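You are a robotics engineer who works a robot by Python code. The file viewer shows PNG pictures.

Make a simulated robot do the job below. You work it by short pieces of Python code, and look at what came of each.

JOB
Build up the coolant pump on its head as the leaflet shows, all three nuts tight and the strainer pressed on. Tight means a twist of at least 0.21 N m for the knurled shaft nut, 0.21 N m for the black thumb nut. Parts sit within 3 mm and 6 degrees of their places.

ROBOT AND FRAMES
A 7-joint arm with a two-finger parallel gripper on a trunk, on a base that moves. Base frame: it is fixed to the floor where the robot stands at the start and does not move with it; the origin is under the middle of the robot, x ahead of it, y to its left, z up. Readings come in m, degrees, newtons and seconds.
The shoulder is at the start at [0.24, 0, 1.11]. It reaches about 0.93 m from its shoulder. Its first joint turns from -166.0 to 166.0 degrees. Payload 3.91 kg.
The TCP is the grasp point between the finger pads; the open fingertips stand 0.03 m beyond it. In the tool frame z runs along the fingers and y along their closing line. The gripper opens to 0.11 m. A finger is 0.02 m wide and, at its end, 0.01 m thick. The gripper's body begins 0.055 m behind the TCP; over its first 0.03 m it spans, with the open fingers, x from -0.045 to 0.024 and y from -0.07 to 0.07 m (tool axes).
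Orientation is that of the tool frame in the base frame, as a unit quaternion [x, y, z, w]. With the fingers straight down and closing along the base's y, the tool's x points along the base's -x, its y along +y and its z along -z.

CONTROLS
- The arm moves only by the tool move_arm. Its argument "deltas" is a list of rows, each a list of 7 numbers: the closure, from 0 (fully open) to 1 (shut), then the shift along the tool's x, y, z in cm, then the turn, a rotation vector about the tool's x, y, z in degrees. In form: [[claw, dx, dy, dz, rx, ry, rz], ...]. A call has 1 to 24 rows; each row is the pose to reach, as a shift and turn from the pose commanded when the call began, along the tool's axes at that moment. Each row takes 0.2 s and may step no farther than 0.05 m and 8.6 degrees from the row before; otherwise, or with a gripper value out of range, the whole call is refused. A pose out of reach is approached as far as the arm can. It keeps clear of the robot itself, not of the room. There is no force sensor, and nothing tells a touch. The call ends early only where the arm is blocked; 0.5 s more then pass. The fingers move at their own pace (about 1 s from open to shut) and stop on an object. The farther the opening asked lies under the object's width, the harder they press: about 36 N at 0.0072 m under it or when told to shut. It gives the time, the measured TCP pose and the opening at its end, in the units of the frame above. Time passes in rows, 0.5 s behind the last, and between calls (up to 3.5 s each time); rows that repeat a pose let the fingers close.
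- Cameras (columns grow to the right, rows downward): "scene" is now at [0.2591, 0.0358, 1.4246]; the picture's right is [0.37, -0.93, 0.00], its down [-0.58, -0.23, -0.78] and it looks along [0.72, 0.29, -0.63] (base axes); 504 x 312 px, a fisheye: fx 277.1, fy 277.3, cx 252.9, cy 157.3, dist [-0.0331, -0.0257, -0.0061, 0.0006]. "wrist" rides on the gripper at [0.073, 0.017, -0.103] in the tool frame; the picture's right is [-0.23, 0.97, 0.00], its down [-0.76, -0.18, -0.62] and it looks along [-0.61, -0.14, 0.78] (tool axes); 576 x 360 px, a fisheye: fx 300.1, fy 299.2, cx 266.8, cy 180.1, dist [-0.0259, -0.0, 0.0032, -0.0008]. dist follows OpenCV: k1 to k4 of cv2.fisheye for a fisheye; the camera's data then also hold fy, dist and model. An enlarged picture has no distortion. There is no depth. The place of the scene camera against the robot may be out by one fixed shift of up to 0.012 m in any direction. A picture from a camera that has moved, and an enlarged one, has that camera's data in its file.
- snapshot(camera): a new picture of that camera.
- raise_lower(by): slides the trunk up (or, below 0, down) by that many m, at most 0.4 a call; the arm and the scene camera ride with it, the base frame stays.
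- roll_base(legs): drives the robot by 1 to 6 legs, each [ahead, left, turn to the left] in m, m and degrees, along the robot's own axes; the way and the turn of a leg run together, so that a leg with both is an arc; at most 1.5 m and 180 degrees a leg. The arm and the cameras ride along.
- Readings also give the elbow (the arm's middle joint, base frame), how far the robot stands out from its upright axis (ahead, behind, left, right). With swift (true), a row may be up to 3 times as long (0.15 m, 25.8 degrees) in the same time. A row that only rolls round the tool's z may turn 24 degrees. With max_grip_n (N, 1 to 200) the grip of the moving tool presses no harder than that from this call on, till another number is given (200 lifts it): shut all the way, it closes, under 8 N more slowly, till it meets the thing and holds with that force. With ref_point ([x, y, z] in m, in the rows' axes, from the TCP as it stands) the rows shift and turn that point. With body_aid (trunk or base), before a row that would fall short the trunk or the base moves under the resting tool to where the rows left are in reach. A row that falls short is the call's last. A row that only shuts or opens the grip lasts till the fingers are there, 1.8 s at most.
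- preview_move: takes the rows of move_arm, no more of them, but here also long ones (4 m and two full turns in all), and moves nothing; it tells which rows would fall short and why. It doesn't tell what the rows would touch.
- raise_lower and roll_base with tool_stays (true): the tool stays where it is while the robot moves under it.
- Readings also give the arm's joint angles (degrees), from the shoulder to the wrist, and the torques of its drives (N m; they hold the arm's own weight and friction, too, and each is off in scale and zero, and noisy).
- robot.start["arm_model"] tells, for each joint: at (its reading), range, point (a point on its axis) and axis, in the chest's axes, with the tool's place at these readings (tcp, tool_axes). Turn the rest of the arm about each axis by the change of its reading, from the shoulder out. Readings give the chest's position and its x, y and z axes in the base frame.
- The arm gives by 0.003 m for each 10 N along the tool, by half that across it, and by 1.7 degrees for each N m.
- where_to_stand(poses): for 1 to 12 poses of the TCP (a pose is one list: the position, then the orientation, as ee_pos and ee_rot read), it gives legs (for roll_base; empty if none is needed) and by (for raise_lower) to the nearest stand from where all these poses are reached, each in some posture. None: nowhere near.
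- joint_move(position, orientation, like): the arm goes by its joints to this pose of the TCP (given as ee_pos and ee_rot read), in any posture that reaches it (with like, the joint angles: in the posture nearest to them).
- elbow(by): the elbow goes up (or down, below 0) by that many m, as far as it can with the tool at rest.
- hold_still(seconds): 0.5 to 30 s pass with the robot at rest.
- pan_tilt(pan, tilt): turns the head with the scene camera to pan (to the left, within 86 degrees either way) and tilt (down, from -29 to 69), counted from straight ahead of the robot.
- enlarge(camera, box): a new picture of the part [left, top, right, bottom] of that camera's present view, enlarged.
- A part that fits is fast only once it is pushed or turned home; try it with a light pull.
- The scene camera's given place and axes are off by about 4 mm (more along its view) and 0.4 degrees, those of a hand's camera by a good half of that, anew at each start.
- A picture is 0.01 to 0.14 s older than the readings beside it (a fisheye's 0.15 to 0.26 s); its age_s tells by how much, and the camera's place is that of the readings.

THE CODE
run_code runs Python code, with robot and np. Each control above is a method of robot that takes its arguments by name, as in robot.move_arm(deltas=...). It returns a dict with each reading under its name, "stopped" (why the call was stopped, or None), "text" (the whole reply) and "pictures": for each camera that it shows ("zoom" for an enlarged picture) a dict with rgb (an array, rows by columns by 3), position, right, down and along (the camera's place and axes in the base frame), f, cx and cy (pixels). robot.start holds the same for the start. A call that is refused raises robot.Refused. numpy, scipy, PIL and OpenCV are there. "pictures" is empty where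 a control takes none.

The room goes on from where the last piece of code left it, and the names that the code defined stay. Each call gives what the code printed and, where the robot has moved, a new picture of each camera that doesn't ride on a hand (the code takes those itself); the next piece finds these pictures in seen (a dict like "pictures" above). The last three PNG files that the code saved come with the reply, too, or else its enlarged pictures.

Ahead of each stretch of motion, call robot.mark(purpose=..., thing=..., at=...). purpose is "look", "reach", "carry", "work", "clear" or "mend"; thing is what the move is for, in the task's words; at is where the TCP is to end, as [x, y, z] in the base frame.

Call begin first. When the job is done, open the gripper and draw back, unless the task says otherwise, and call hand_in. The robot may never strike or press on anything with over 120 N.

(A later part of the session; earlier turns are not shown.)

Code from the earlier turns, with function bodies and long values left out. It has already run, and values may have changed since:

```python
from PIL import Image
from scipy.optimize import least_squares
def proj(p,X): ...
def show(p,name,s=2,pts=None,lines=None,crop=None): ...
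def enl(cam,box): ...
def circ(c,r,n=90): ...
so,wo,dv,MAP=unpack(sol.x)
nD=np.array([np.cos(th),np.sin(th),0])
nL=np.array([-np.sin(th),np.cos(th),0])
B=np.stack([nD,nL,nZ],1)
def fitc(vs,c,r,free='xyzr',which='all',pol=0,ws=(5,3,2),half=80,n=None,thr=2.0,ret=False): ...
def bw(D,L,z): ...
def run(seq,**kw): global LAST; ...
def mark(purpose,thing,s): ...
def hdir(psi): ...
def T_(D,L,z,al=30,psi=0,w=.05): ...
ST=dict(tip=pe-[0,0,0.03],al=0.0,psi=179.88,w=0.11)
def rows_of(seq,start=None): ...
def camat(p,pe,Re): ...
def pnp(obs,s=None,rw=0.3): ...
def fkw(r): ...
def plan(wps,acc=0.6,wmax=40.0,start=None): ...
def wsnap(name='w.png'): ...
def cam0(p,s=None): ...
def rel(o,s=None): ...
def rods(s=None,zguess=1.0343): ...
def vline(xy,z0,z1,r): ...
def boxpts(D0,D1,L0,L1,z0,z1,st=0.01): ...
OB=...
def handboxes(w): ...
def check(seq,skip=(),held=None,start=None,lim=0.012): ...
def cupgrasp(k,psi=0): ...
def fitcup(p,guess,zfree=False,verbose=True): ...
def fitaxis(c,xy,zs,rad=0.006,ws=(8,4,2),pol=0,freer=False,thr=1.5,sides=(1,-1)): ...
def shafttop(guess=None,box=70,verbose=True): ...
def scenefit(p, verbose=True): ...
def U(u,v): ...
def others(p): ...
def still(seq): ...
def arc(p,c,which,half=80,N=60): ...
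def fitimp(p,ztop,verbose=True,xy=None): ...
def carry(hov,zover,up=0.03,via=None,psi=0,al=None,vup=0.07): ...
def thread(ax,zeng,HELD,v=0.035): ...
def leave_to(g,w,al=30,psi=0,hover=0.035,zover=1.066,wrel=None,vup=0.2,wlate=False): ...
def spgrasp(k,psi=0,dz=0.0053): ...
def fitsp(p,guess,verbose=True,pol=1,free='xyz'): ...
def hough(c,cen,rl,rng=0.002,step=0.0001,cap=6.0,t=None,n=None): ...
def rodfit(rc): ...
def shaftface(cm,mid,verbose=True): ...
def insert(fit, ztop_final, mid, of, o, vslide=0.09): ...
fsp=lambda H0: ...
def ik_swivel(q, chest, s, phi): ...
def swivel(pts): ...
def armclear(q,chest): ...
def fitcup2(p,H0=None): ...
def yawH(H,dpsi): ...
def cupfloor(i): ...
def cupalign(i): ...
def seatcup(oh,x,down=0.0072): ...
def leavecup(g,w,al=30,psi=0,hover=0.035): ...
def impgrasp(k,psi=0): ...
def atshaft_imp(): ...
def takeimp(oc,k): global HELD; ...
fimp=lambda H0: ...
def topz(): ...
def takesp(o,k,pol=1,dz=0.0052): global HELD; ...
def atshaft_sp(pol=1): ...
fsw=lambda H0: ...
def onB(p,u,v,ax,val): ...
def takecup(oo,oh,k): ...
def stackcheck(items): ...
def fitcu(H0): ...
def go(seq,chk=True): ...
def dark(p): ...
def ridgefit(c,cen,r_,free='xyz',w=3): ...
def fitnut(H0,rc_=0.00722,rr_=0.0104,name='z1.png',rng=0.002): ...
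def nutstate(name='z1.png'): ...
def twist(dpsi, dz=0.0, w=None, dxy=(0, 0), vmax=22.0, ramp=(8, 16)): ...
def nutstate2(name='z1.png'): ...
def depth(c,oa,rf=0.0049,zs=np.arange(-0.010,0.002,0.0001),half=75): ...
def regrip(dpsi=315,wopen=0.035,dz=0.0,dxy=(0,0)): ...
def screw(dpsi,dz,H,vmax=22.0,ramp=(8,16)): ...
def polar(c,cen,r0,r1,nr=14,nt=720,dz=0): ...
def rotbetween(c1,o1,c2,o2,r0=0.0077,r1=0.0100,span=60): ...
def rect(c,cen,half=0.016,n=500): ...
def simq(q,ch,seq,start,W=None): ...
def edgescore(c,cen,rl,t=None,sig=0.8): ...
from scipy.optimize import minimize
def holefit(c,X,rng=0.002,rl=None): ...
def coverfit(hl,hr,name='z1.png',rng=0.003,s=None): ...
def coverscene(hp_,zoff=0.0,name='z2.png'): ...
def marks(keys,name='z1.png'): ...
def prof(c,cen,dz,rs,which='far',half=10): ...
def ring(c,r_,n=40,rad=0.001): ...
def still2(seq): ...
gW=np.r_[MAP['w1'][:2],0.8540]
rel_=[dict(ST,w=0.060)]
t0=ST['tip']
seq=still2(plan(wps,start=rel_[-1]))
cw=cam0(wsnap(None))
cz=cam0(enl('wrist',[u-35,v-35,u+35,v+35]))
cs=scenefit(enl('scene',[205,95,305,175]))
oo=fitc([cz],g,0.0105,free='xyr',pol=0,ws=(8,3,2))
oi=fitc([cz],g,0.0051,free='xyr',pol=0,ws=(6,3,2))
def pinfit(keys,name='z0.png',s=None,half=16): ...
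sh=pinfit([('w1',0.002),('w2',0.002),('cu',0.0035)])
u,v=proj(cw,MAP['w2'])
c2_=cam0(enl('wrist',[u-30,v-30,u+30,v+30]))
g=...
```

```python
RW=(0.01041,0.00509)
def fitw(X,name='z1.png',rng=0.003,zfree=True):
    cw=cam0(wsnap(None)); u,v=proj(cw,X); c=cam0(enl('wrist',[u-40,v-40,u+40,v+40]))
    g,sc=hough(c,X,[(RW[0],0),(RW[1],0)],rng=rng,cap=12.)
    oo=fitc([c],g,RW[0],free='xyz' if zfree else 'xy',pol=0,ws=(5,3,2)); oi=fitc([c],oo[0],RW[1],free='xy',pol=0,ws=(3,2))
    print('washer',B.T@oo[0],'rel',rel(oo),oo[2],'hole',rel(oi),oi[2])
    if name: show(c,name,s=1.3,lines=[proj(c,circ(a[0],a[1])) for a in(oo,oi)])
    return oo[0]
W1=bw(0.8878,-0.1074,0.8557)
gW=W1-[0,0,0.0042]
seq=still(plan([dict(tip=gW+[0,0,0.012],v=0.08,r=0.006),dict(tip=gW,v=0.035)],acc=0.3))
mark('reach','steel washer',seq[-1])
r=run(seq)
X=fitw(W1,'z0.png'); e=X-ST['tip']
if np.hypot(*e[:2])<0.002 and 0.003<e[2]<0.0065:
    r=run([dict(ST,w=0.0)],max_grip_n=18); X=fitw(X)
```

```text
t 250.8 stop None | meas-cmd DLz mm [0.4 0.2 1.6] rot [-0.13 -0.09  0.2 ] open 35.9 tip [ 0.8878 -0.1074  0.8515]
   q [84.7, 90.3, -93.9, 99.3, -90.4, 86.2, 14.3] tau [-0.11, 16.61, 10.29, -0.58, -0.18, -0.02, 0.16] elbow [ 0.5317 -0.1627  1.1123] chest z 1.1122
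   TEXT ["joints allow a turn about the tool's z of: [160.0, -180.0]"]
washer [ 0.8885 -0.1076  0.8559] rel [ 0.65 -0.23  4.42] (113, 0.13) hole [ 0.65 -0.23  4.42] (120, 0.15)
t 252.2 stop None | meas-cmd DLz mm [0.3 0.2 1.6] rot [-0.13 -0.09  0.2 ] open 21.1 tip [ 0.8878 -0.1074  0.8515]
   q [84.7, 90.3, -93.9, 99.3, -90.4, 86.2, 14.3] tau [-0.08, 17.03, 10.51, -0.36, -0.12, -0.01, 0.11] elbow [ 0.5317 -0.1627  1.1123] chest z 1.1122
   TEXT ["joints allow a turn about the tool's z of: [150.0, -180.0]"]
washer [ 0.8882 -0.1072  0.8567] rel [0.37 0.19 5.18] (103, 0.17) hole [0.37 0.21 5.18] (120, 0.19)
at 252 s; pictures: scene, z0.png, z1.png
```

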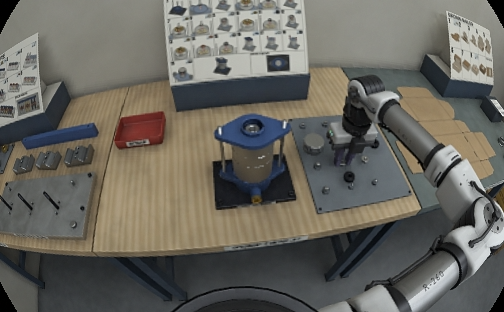

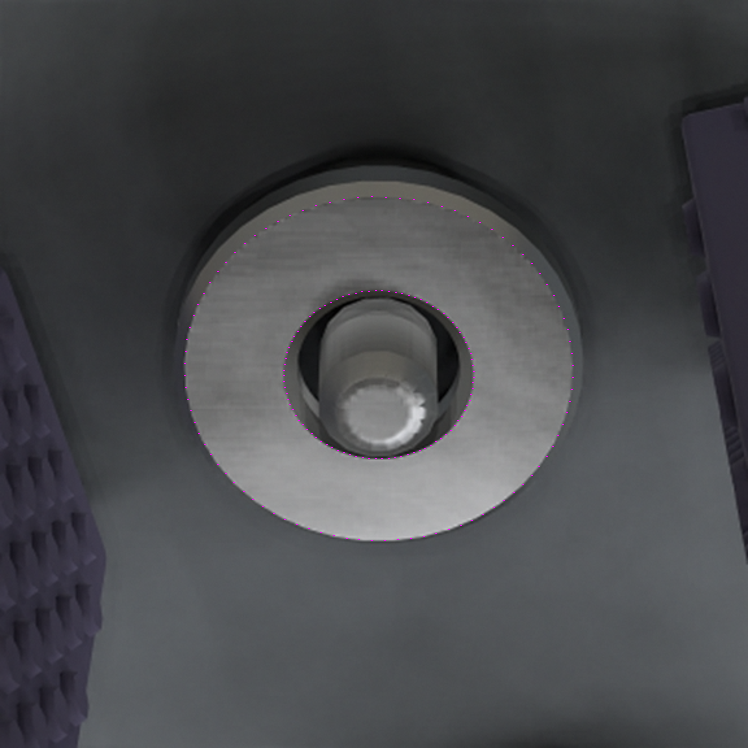

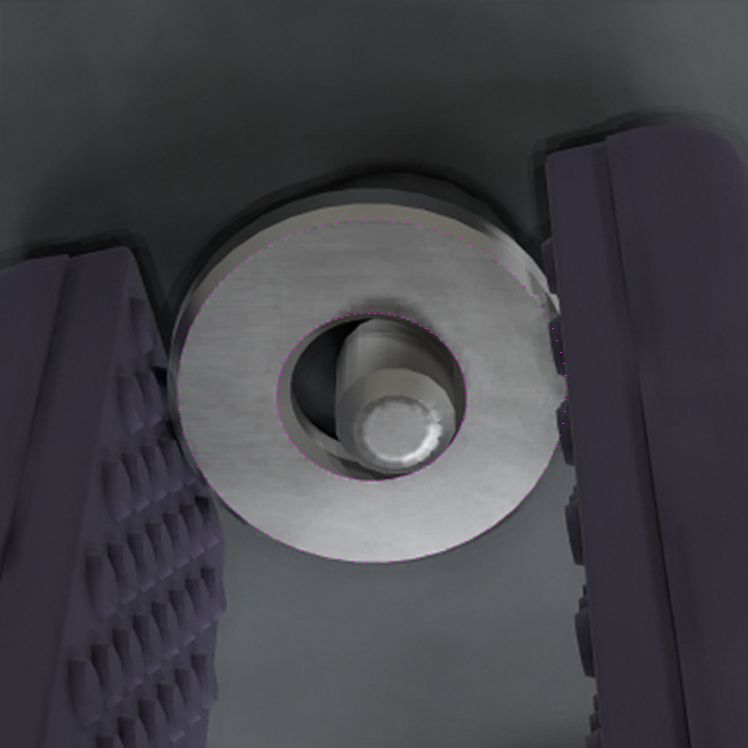

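```python
HW=X-ST['tip']; del OB['w1']
def carry2(hov,zover=1.07,psi=0,up=0.02,vup=0.06):
    t=ST['tip']; d=hov-t; n=np.linalg.norm(d[:2])
    wps=[dict(tip=t+[0,0,up],v=vup,r=0.008),dict(tip=np.r_[(t+min(0.25,0.05/n)*d)[:2],zover],r=0.09,psi=ST['psi']+0.55*(psi-ST['psi'])),dict(tip=np.r_[(hov-0.012*d/n)[:2],zover],r=0.012,psi=psi,v=0.2),dict(tip=hov,v=0.05)]
    return still2(plan(wps,acc=0.5))
hov=np.r_[(MAP['rodL']-HW)[:2]+bw(-0.0005,0,0)[:2]-bw(0,0,0)[:2],1.054]
seq=carry2(hov)
check(seq,held=(0.0105,0.011,0.002,0.0052),lim=0.025)
print([(B.T@s['tip']).round(3).tolist() for s in seq])
mark('carry','steel washer',dict(seq[-1],tip=np.r_[hov[:2],1.0195]))
r=go(seq)
X=fitw(ST['tip']+HW,'z0.png',rng=0.0015); HW=X-ST['tip']
cw=cam0(wsnap(None)); show(cw,'w.png',s=1.8,pts=[proj(cw,MAP[k]) for k in('rodL','rodR')])
rc=rods(); mid,rp=rodfit(rc); show(rc[0],'z1.png',s=1.3,lines=[proj(rc[0],circ(rp[0],0.00296))])
```

```text
clear(mm,row): {'thA/part': (23.1, 1), 'rodL/tip': (20.3, 14), 'rodL/part': (20.0, 14)}
[[0.888, -0.107, 0.86], [0.888, -0.106, 0.878], [0.887, -0.097, 0.913], [0.887, -0.086, 0.956], [0.886, -0.075, 0.998], [0.885, -0.054, 1.035], [0.884, -0.02, 1.06], [0.882, 0.019, 1.069], [0.88, 0.059, 1.07], [0.878, 0.099, 1.07], [0.876, 0.139, 1.07], [0.874, 0.175, 1.07], [0.873, 0.191, 1.06], [0.873, 0.196, 1.054], [0.873, 0.196, 1.054], [0.873, 0.196, 1.054]]
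16 every row is in reach
t 255.5 stop None | meas-cmd DLz mm [ 1.2 -1.1  0.2] rot [-0.13 -0.09  0.08] open 21.0 tip [0.873  0.1955 1.054 ]
   q [61.6, 109.2, -74.0, 115.2, -65.9, 95.6, 57.2] tau [-0.39, 13.56, 9.71, -3.97, -0.01, 0.09, 0.15] elbow [ 0.6547 -0.0869  1.2364] chest z 1.112
   TEXT ["joints allow a turn about the tool's z of: [120.0, -230.0]"]
washer [0.8734 0.1957 1.0593] rel [0.44 0.17 5.32] (108, 0.18) hole [0.44 0.17 5.32] (120, 0.09)
rods: mid [0.8739 0.1308 1.0328] yaw -1.75 [(68, 0.61), (120, 0.26)]
at 256 s; pictures: scene, z0.png, w.png, z1.png
```

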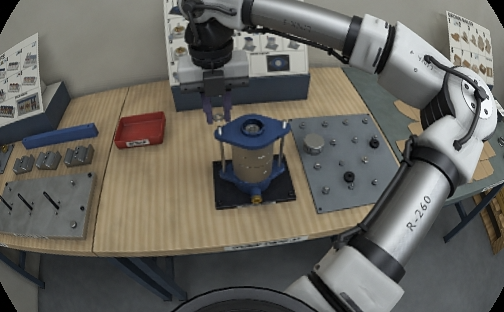

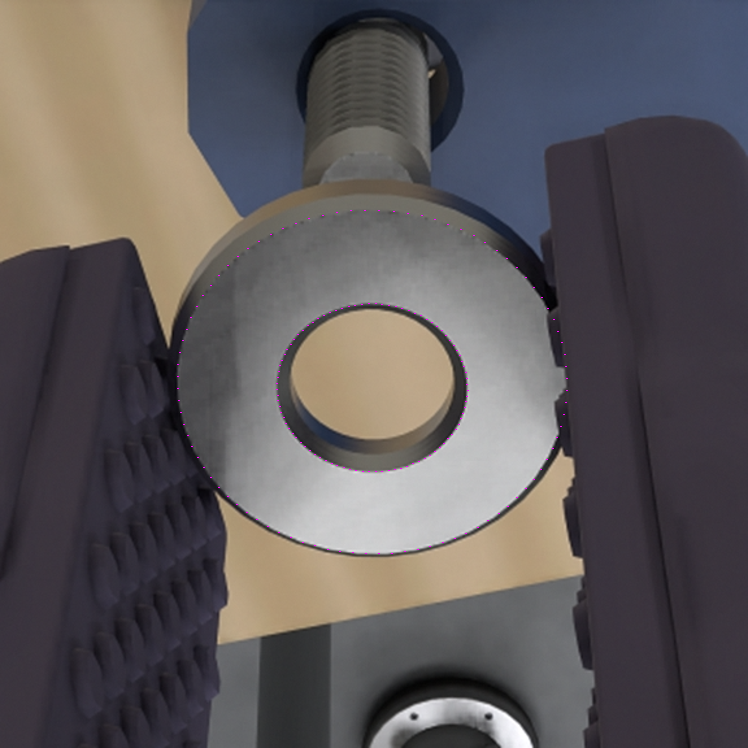

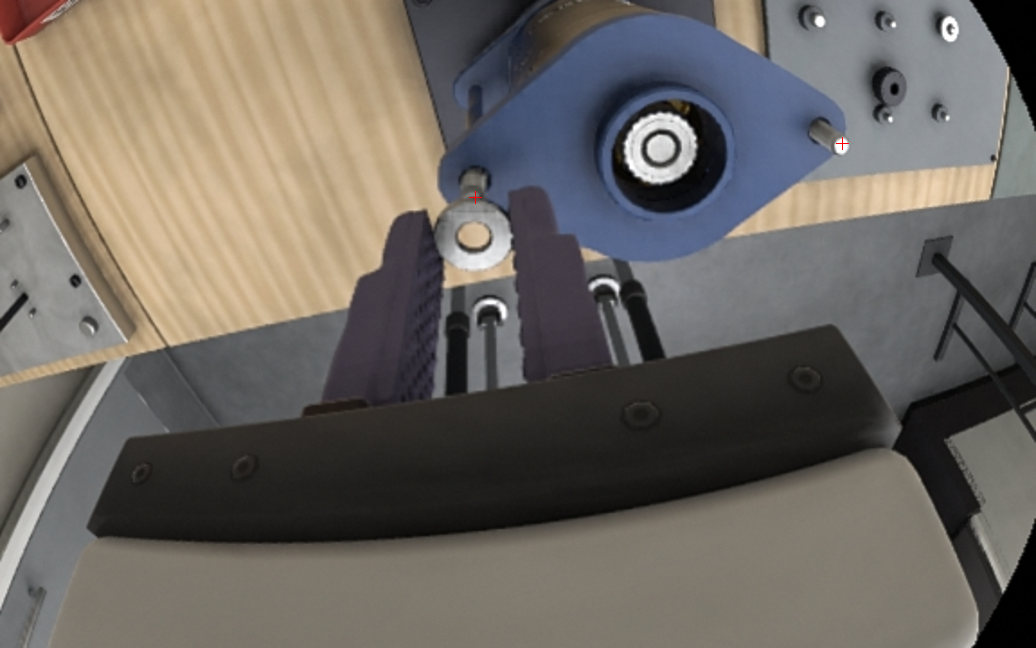

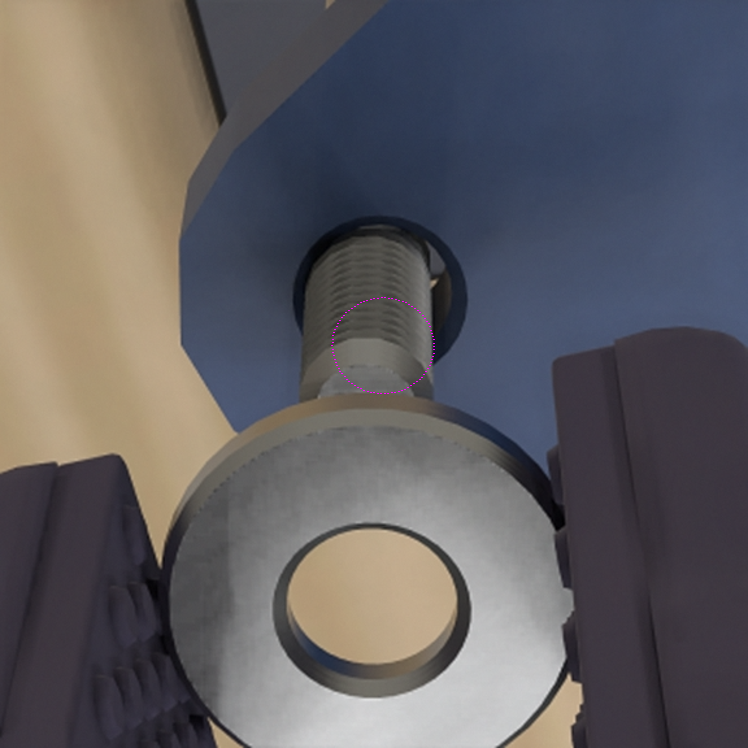

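```python
def rodsnear(k,name='z1.png',g0=np.zeros(3),half=55,usenut=True):
    ko='rodR' if k=='rodL' else 'rodL'; cw=cam0(wsnap(None))
    def crop(X,h): u,v=proj(cw,X); return cam0(enl('wrist',[u-h,v-h,u+h,v+h]))
    c1=crop(MAP[k]+g0,30); t=arc(c1,MAP[k],'near',half,40); rl=[(0.00296,0),(0.004,-0.00104)]
    g,sc=hough(c1,MAP[k]+g0,rl,rng=0.003,t=t,cap=4.)
    s_=minimize(lambda x:-edgescore(c1,g+np.r_[x*1e-4,0],rl,t),np.zeros(2),method='Nelder-Mead',options=dict(initial_simplex=[[0,0],[.6,0],[0,.6]],xatol=.02)); a=g+np.r_[s_.x*1e-4,0]
    c2=crop(MAP[ko]+g0,22); g,sc2=hough(c2,MAP[ko]+g0,[(0.00296,0)],rng=0.003,cap=15.); b=fitc([c2],g,0.00296,free='xy',pol=0,ws=(2,2))
    kk=0.128/np.linalg.norm(a-b[0]); A_=c1['position']+(a-c1['position'])*kk; B_=c2['position']+(b[0]-c2['position'])*kk
    d=(A_-B_)*(1 if k=='rodL' else -1)
    print(k,B.T@A_,sc,ko,B.T@B_,b[2],'yaw %.2f'%np.degrees(np.arctan2(-d@nD,d@nL)))
    if usenut:
        N=np.r_[(A_+B_)[:2]/2,A_[2]-0.0148]; c3=crop(N,35); g,_=hough(c3,N,[(0.00729,0),(0.0105,0)],rng=0.002); o=fitc([c3],g,0.00729,free='xy',pol=0,ws=(2,2)); print(' nut off the middle',(B.T@(o[0]-N)*1e3).round(2),o[2])
    if name:
        show(c1,name,s=1,lines=[proj(c1,circ(A_+[0,0,dz],r_,60)) for r_,dz in rl]); i1=np.array(Image.open(name))
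        show(c2,name,s=1,lines=[proj(c2,circ(B_,0.00296,60))]); i2=np.array(Image.open(name)); h=min(len(i1),len(i2)); Image.fromarray(np.concatenate([i1[:h],i2[:h]],1)).save(name)
    return A_,B_
RA,RB=rodsnear('rodL'); print('rod - washer',(B.T@(RA-X)*1e3).round(2))
```

```text
rodL [0.8731 0.1964 1.035 ] (5.89, 4.94) rodR [0.8729 0.0684 1.035 ] (120, 0.26) yaw -0.10
 nut off the middle [-0.15 -0.08  0.  ] (120, 0.08)
rod - washer [ -0.28   0.65 -24.35]
at 256 s; pictures: z1.png
```

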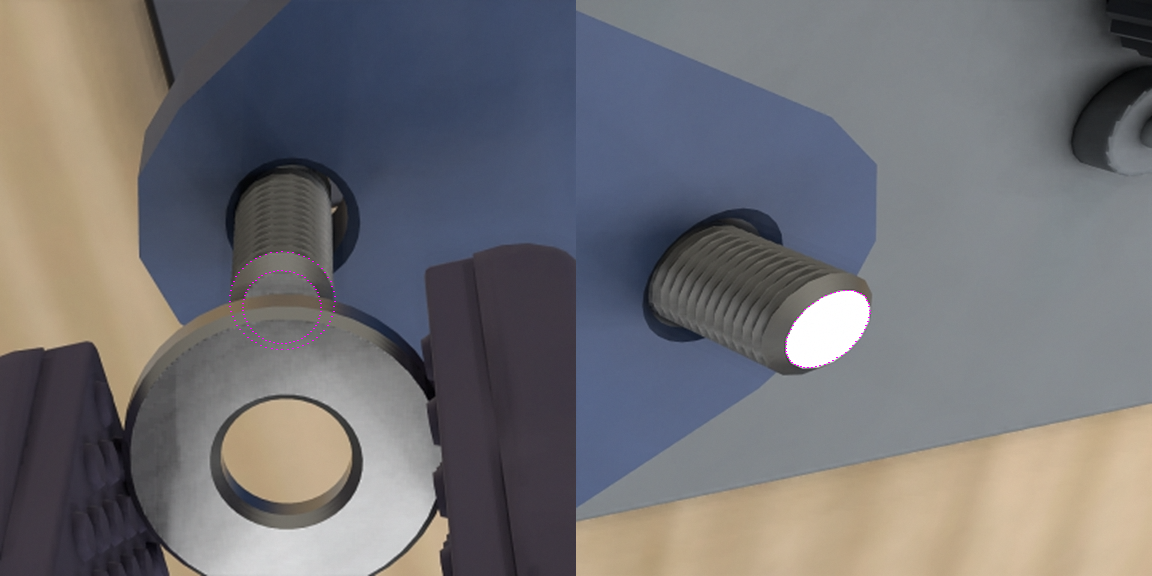

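```python
zt=RA[2]-0.0162+0.0012
t1=np.r_[(RA-HW)[:2],ST['tip'][2]-0.009]
seq=still(plan([dict(tip=t1,v=0.04,r=0.004),dict(tip=np.r_[t1[:2],zt],v=0.028)],acc=0.2))
mark('carry','steel washer',seq[-1])
r=run(seq)
X=fitw(ST['tip']+HW,'z0.png',rng=0.0015)
show(enl('scene',[205,95,305,175]),'z2.png',s=1.8)
```

```text
t 257.2 stop None | meas-cmd DLz mm [1.2 0.4 0.5] rot [-0.13 -0.09  0.2 ] open 21.0 tip [0.8727 0.1962 1.02  ]
   q [61.6, 107.2, -77.5, 117.6, -69.0, 92.8, 58.1] tau [-0.73, 13.21, 9.22, -3.18, -0.15, 0.0, 0.09] elbow [ 0.6555 -0.0913  1.226 ] chest z 1.112
   TEXT ["joints allow a turn about the tool's z of: [120.0, -230.0]"]
washer [0.8729 0.1964 1.0249] rel [0.21 0.24 4.9 ] (110, 0.31) hole [0.21 0.23 4.9 ] (88, 0.23)
at 257 s; pictures: scene, z0.png, z2.png
```

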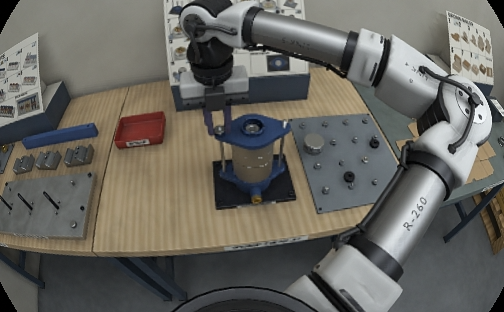

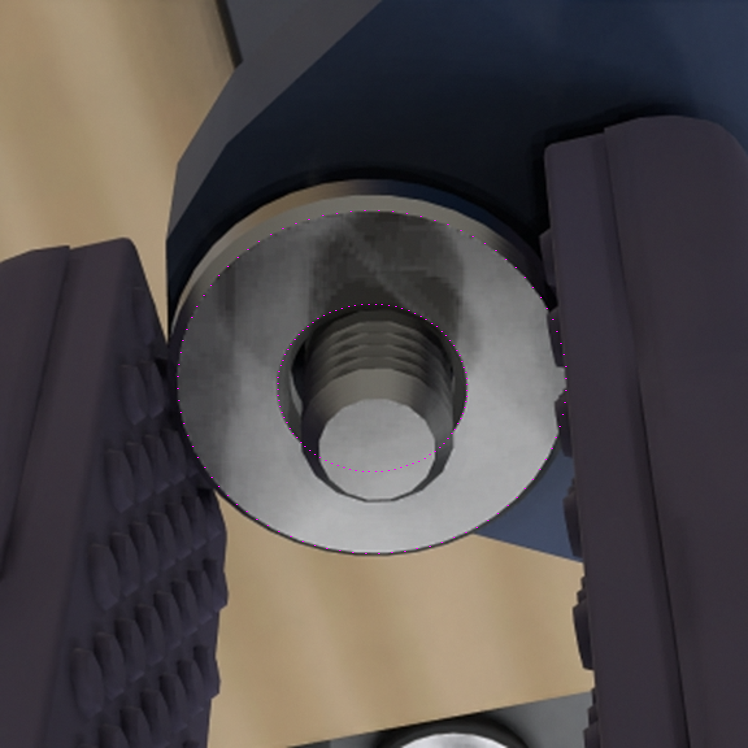

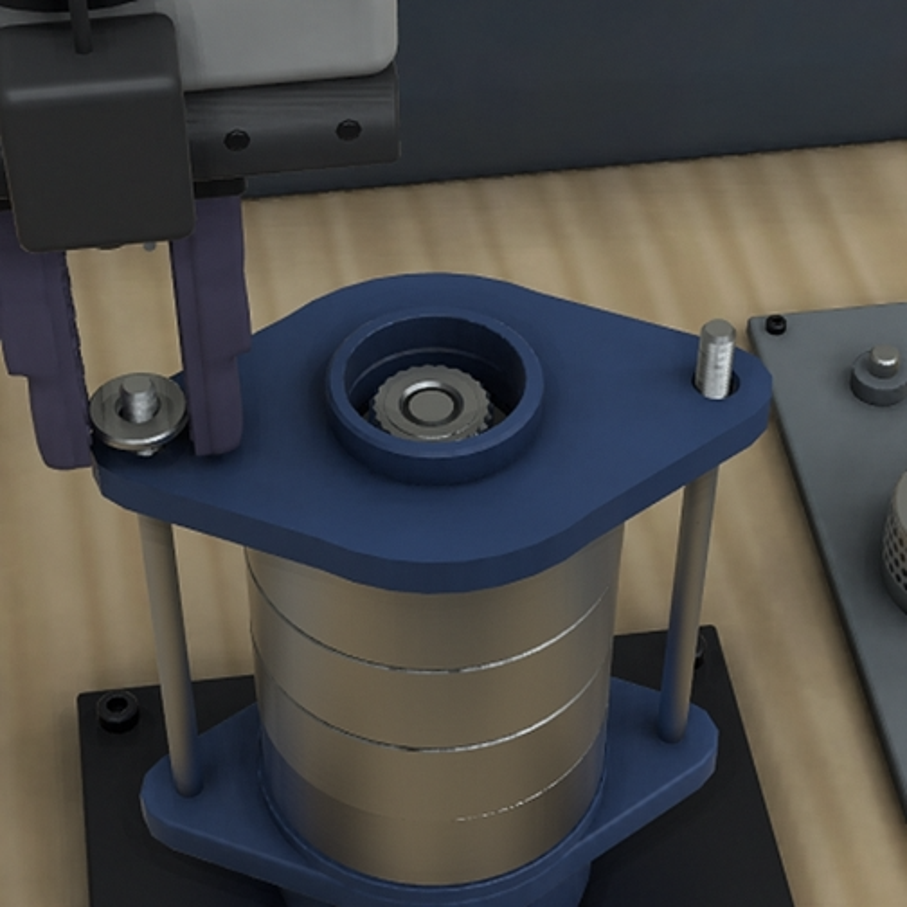

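```python
def leave2(g,w,psi=0,hover=0.028,zover=1.066,wrel=None):
    rel_=[dict(ST,w=wrel or w)]; t0=ST['tip']; d=g-t0; n=np.linalg.norm(d[:2])
    wps=[dict(tip=np.r_[t0[:2],zover],r=0.022,v=0.15),dict(tip=np.r_[(g-0.035*d/n)[:2],zover-0.004],psi=ST['psi']+0.75*(psi-ST['psi']),w=w,r=0.09),dict(tip=g+[0,0,hover+0.03],psi=psi,r=0.02),dict(tip=g+[0,0,hover],v=0.06)]
    seq=still2(plan(wps,start=rel_[-1]))
    for s in seq[:3]: s['w']=rel_[0]['w']
    return rel_,seq
gW=np.r_[(MAP['w2']+bw(-0.0008,0.001,0)-bw(0,0,0))[:2],0.8522]
rel_,seq=leave2(gW,0.034)
check(seq+[dict(seq[-1],tip=gW)],start=rel_[-1],lim=0.02)
print(robot.preview_move(deltas=rows_of(rel_+seq))['text'])
mark('clear','steel washer',dict(ST,tip=np.r_[ST['tip'][:2],1.06]))
r=run(rel_)
mark('reach','steel washer',dict(seq[-1],tip=gW))
r=run(seq)
X=fitw(np.r_[gW[:2],0.856],'z0.png')
show(enl('scene',[205,95,305,175]),'z2.png',s=1.8)
```

```text
clear(mm,row): {'rodL/tip': (12.5, 1), 'stack/tip': (16.1, 1), 'cover/tip': (5.0, 1), 'boss/tip': (13.7, 1), 'w2/tip': (13.0, 18)}
every row is in reach
t 258.0 stop None | meas-cmd DLz mm [0.2 0.1 0.4] rot [-0.13 -0.09  0.2 ] open 34.1 tip [0.8727 0.1962 1.02  ]
   q [61.7, 107.2, -77.5, 117.6, -69.0, 92.8, 58.0] tau [-0.42, 13.51, 9.54, -3.51, -0.15, -0.02, 0.11] elbow [ 0.6555 -0.0913  1.226 ] chest z 1.112
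   TEXT ["joints allow a turn about the tool's z of: [120.0, -230.0]"]
t 261.7 stop None | meas-cmd DLz mm [0.8 0.  0.9] rot [-0.13 -0.09  0.2 ] open 34.1 tip [ 0.8883 -0.1778  0.8802]
   q [85.3, 91.7, -91.0, 88.8, -88.4, 89.1, 3.2] tau [0.5, 18.37, 10.19, -0.32, -0.24, -0.1, 0.14] elbow [ 0.5289 -0.1651  1.122 ] chest z 1.1116
   TEXT ["joints allow a turn about the tool's z of: [170.0, -170.0]"]
washer [ 0.8876 -0.1783  0.8561] rel [ -0.62  -0.48 -24.06] (120, 0.12) hole [ -0.61  -0.48 -24.06] (120, 0.06)
at 262 s; pictures: scene, z0.png, z2.png
```

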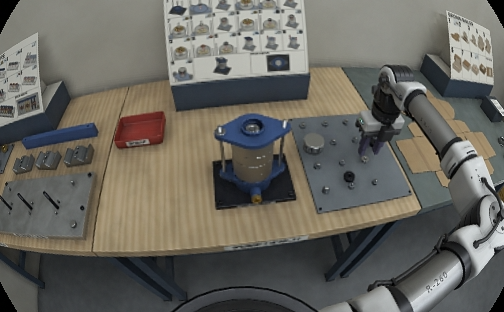

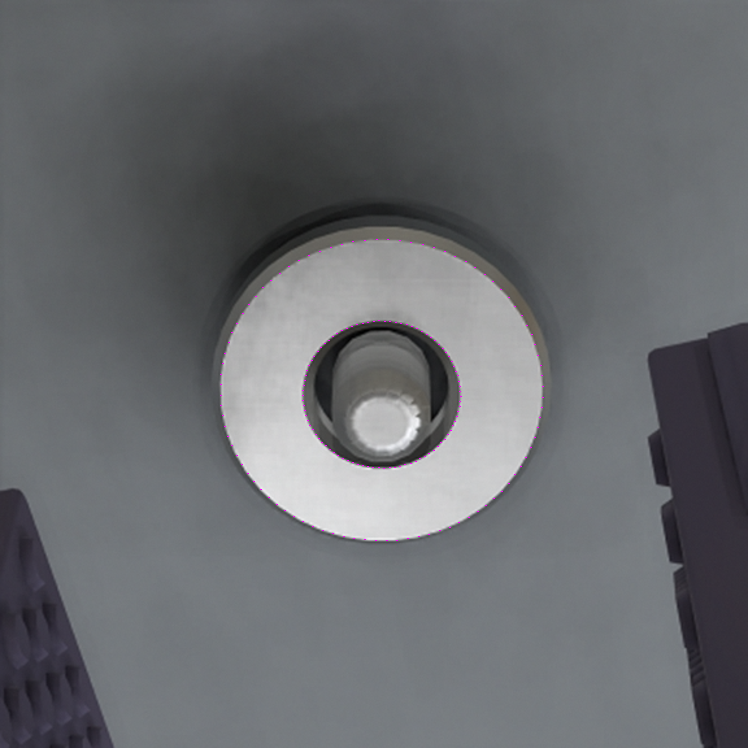

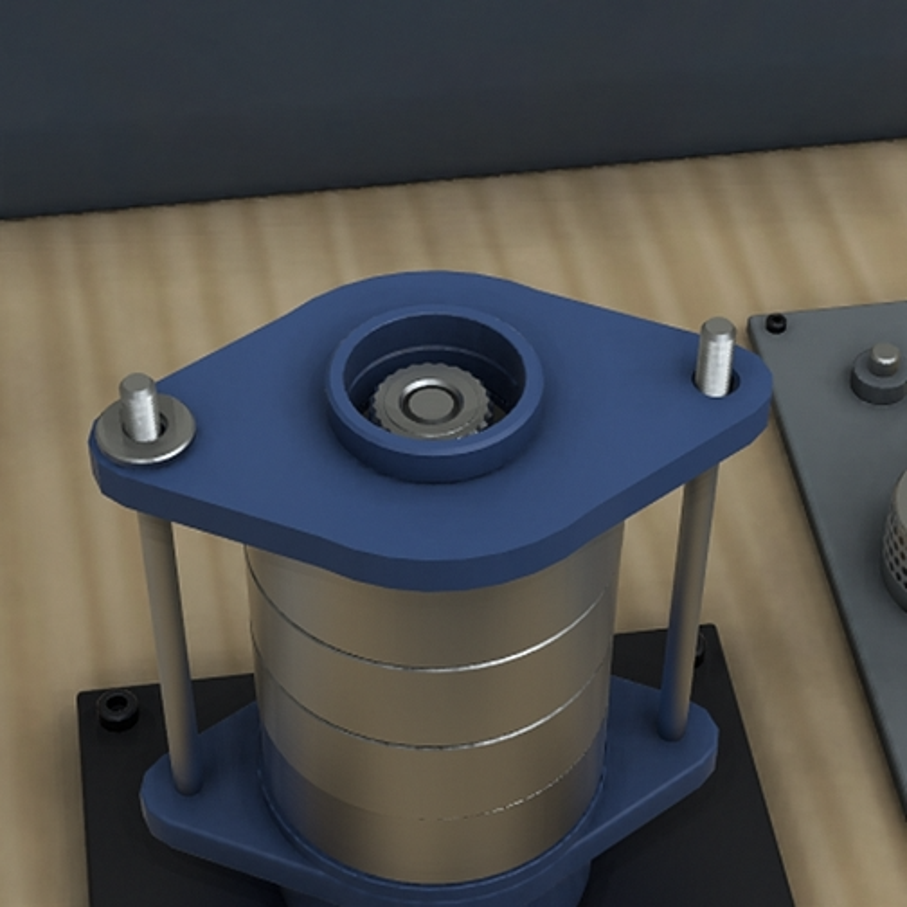

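```python
gW=X-[0,0,0.0038]
seq=plan([dict(tip=gW+[0,0,0.012],v=0.08,r=0.006),dict(tip=gW,v=0.035)],acc=0.3); seq=still(seq)+[dict(seq[-1],w=0.0)]
mark('reach','steel washer',seq[-1])
r=run(seq,max_grip_n=18)
X=fitw(X,'z0.png'); HW=X-ST['tip']
assert 0.020<r['opening']<0.0225 and 0.0025<HW[2]<0.0065 and np.hypot(*HW[:2])<0.002
del OB['w2']
hov=np.r_[(MAP['rodR']-HW)[:2]+bw(-0.0007,0.0005,0)[:2]-bw(0,0,0)[:2],1.056]
seq=carry2(hov)
check(seq,held=(0.0105,0.011,0.002,0.0052),lim=0.025)
mark('carry','steel washer',dict(seq[-1],tip=np.r_[hov[:2],1.0195]))
r=go(seq)
X=fitw(ST['tip']+HW,'z0.png',rng=0.0015); HW=X-ST['tip']
RA,RB=rodsnear('rodR'); print('rod - washer',(B.T@(RA-X)*1e3).round(2))
```

```text
t 264.0 stop None | meas-cmd DLz mm [1.1 0.7 1.3] rot [-0.11  0.02  0.2 ] open 20.9 tip [ 0.8876 -0.1783  0.8523]
   q [85.2, 89.7, -93.1, 88.6, -90.3, 87.0, 3.2] tau [0.09, 18.14, 10.72, -0.45, -0.18, -0.07, 0.12] elbow [ 0.5302 -0.164   1.1056] chest z 1.1116
   TEXT ["joints allow a turn about the tool's z of: [170.0, -170.0]"]
washer [ 0.8872 -0.1781  0.8567] rel [-0.47  0.18  4.38] (109, 0.11) hole [-0.46  0.18  4.38] (120, 0.12)
clear(mm,row): {'rodR/tip': (22.1, 13), 'rodR/part': (22.0, 13)}
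15 every row is in reach
t 267.1 stop None | meas-cmd DLz mm [-0.3  0.5  0.6] rot [-0.11  0.02  0.08] open 20.9 tip [0.8736 0.0682 1.056 ]
   q [76.5, 108.5, -74.7, 111.5, -67.1, 96.8, 38.5] tau [0.55, 13.29, 9.59, -3.28, -0.16, -0.02, 0.12] elbow [ 0.5756 -0.1305  1.2372] chest z 1.1131
   TEXT ["joints allow a turn about the tool's z of: [50.0, -210.0]"]
washer [0.8732 0.0683 1.0606] rel [-0.36  0.13  4.56] (108, 0.12) hole [-0.36  0.13  4.56] (120, 0.08)
rodR [0.8743 0.0674 1.0356] (6.43, 4.79) rodL [0.8744 0.1954 1.0356] (110, 0.31) yaw -0.07
 nut off the middle [-0.13  0.11  0.  ] (120, 0.18)
rod - washer [  1.04  -0.96 -24.99]
at 267 s; pictures: scene, z0.png, z1.png
```

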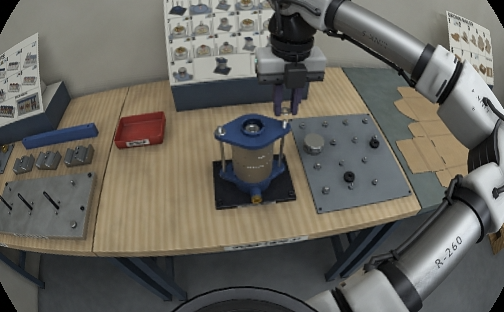

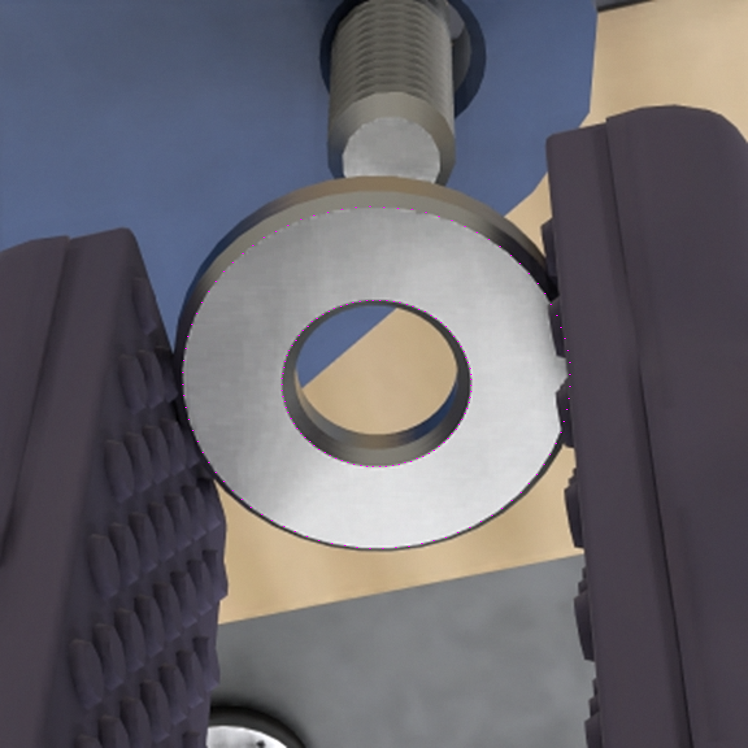

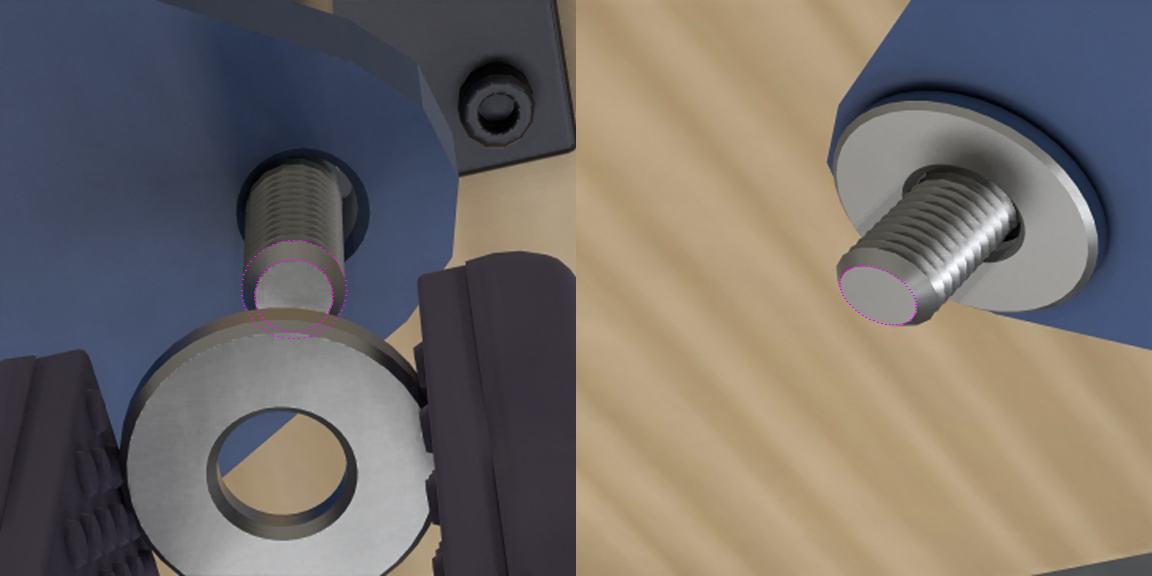

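```python
zt=RA[2]-0.0162+0.0008
t1=np.r_[(RA-HW)[:2],ST['tip'][2]-0.010]
seq=still(plan([dict(tip=t1,v=0.04,r=0.004),dict(tip=np.r_[t1[:2],zt],v=0.028)],acc=0.2))
mark('carry','steel washer',seq[-1])
r=run(seq)
X=fitw(ST['tip']+HW,'z0.png',rng=0.0015)
mid_,_=None,None
show(enl('scene',[205,95,305,175]),'z2.png',s=1.8)
print((B.T@MAP['thA']),OB['pegA'][:,2].max())
```

```text
t 268.8 stop None | meas-cmd DLz mm [0.7 1.3 0.8] rot [-0.07  0.25  0.42] open 20.9 tip [0.8746 0.0673 1.0202]
   q [76.5, 106.3, -78.3, 113.5, -70.4, 94.1, 39.1] tau [0.11, 13.96, 9.27, -3.62, -0.78, -0.4, 0.13] elbow [ 0.5753 -0.1347  1.2212] chest z 1.1132
   TEXT ["joints allow a turn about the tool's z of: [70.0, -210.0]"]
washer [0.8752 0.067  1.0266] rel [ 0.54 -0.22  6.44] (74, 0.45) hole [ 0.72 -0.17  6.44] (67, 0.3)
[ 0.8388 -0.1093  0.8628] 0.8596849939689003
at 269 s; pictures: scene, z0.png, z2.png
```

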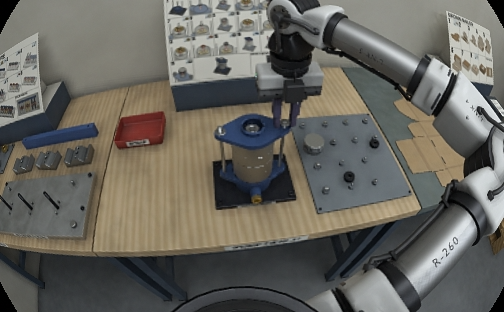

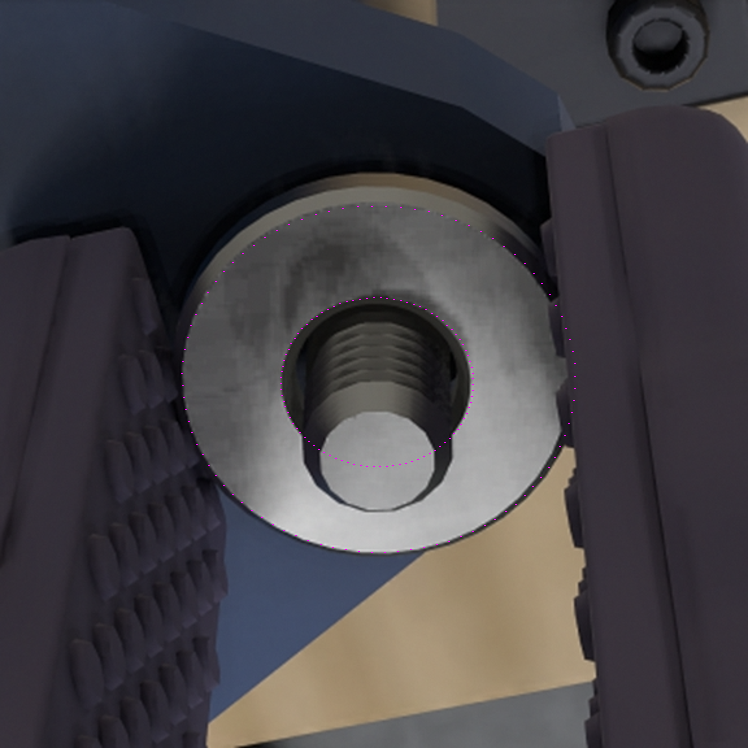

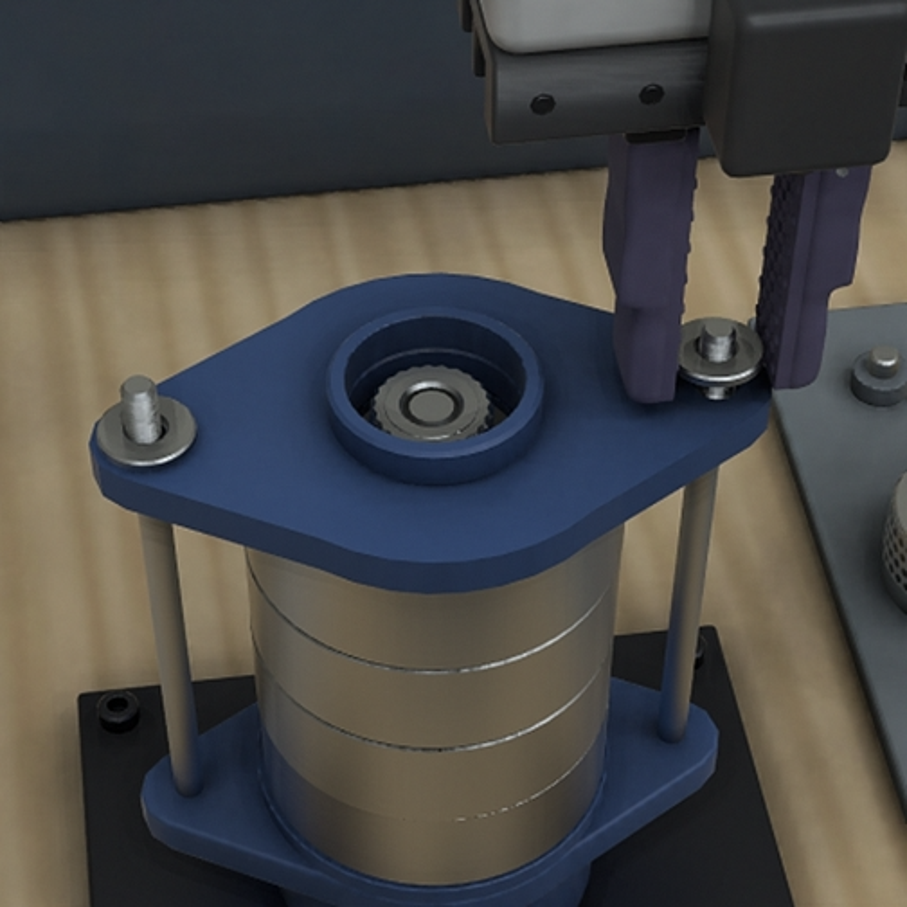

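```python
gT=np.r_[MAP['thA'][:2],0.8535]
rel_=[dict(ST,w=0.034)]; t0=ST['tip']; d=gT-t0; n=np.linalg.norm(d[:2])
wps=[dict(tip=np.r_[t0[:2],1.062],psi=12,r=0.018,v=0.15),dict(tip=np.r_[(gT-0.02*d/n)[:2],1.055],psi=70,w=0.046,r=0.08),dict(tip=gT+[0,0,0.058],psi=140,r=0.012),dict(tip=gT+[0,0,0.034],psi=145,v=0.06)]
seq=still2(plan(wps,start=rel_[-1],wmax=42))
for s in seq[:3]: s['w']=0.034
check(seq+[dict(seq[-1],tip=gT)],start=rel_[-1],lim=0.02)
print(len(seq),robot.preview_move(deltas=rows_of(seq[:24]))['text'])
print([(round(s['psi']),(B.T@s['tip']).round(3).tolist()) for s in seq])
```

```text
clear(mm,row): {'rodR/tip': (12.3, 1), 'stack/tip': (16.0, 1), 'cover/tip': (4.9, 1), 'boss/tip': (13.9, 1), 'thA/tip': (8.0, 23), 'pegA/tip': (5.9, 23), 'thA/finger': (19.8, 23)}
22 every row is in reach
[(3, [0.875, 0.067, 1.032]), (11, [0.874, 0.065, 1.055]), (19, [0.871, 0.048, 1.061]), (27, [0.866, 0.027, 1.06]), (35, [0.862, 0.005, 1.059]), (43, [0.858, -0.017, 1.058]), (51, [0.854, -0.036, 1.055]), (59, [0.85, -0.052, 1.05]), (67, [0.848, -0.066, 1.043]), (75, [0.845, -0.077, 1.034]), (83, [0.844, -0.086, 1.022]), (91, [0.842, -0.093, 1.009]), (99, [0.841, -0.097, 0.995]), (107, [0.841, -0.1, 0.979]), (115, [0.84, -0.102, 0.962]), (123, [0.84, -0.105, 0.946]), (131, [0.839, -0.107, 0.93]), (139, [0.839, -0.109, 0.912]), (143, [0.839, -0.109, 0.896]), (145, [0.839, -0.109, 0.888]), (145, [0.839, -0.109, 0.888]), (145, [0.839, -0.109, 0.888])]
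at 269 s; pictures: scene
```

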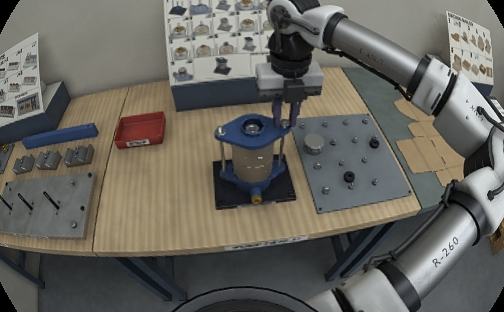

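```python
mark('clear','steel washer',dict(ST,tip=np.r_[ST['tip'][:2],1.06]))
r=run(rel_)
mark('reach','black thumb nut',dict(seq[-1],tip=gT))
r=run(seq)
cw=cam0(wsnap(None)); u,v=proj(cw,MAP['thA']); cz=cam0(enl('wrist',[u-45,v-45,u+45,v+45]))
g,sc=hough(cz,MAP['thA'],[(0.0052,0),(0.0110,0)],rng=0.003)
oi=fitc([cz],g,0.0052,free='xyr',pol=0,ws=(5,3,2)); ob=ridgefit(cz,oi[0],0.011,'xyr',w=10); print(B.T@oi[0],oi[1:],B.T@ob[0],ob[1:])
cz2=dict(cz,rgb=np.clip(cz['rgb']*1.8,0,255).astype(np.uint8)); show(cz2,'z1.png',s=1.5,lines=[proj(cz,circ(a[0],a[1])) for a in(oi,ob)])
show(cw,'w.png',s=1.8)
show(enl('scene',[205,95,305,175]),'z2.png',s=1.8)
```

```text
t 269.7 stop None | meas-cmd DLz mm [0.9 1.  0.9] rot [-0.07  0.25  0.42] open 34.3 tip [0.8746 0.0673 1.0202]
   q [76.5, 106.2, -78.4, 113.5, -70.4, 94.0, 39.1] tau [-0.08, 13.89, 9.7, -2.85, -0.08, 0.05, 0.15] elbow [ 0.5753 -0.1347  1.2212] chest z 1.1131
   TEXT ["joints allow a turn about the tool's z of: [70.0, -210.0]"]
t 274.3 stop None | meas-cmd DLz mm [ 1.3 -1.2  0.3] rot [ 0.15  0.05 -0.13] open 46.1 tip [ 0.8388 -0.1093  0.8875]
   q [92.4, 89.3, -88.1, 107.3, -90.1, 92.2, -130.1] tau [-0.5, 15.93, 9.81, -0.16, -0.1, -0.01, 0.11] elbow [ 0.4857 -0.1674  1.1092] chest z 1.1135
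   TEXT ["joints allow a turn about the tool's z of: [300.0, -40.0]"]
[ 0.8385 -0.1095  0.8628] (np.float64(0.005308563489607292), (98, 0.08)) [ 0.8384 -0.1094  0.8628] (np.float64(0.011515965891753693), (105, 0.12))
at 274 s; pictures: scene, z1.png, w.png, z2.png
```

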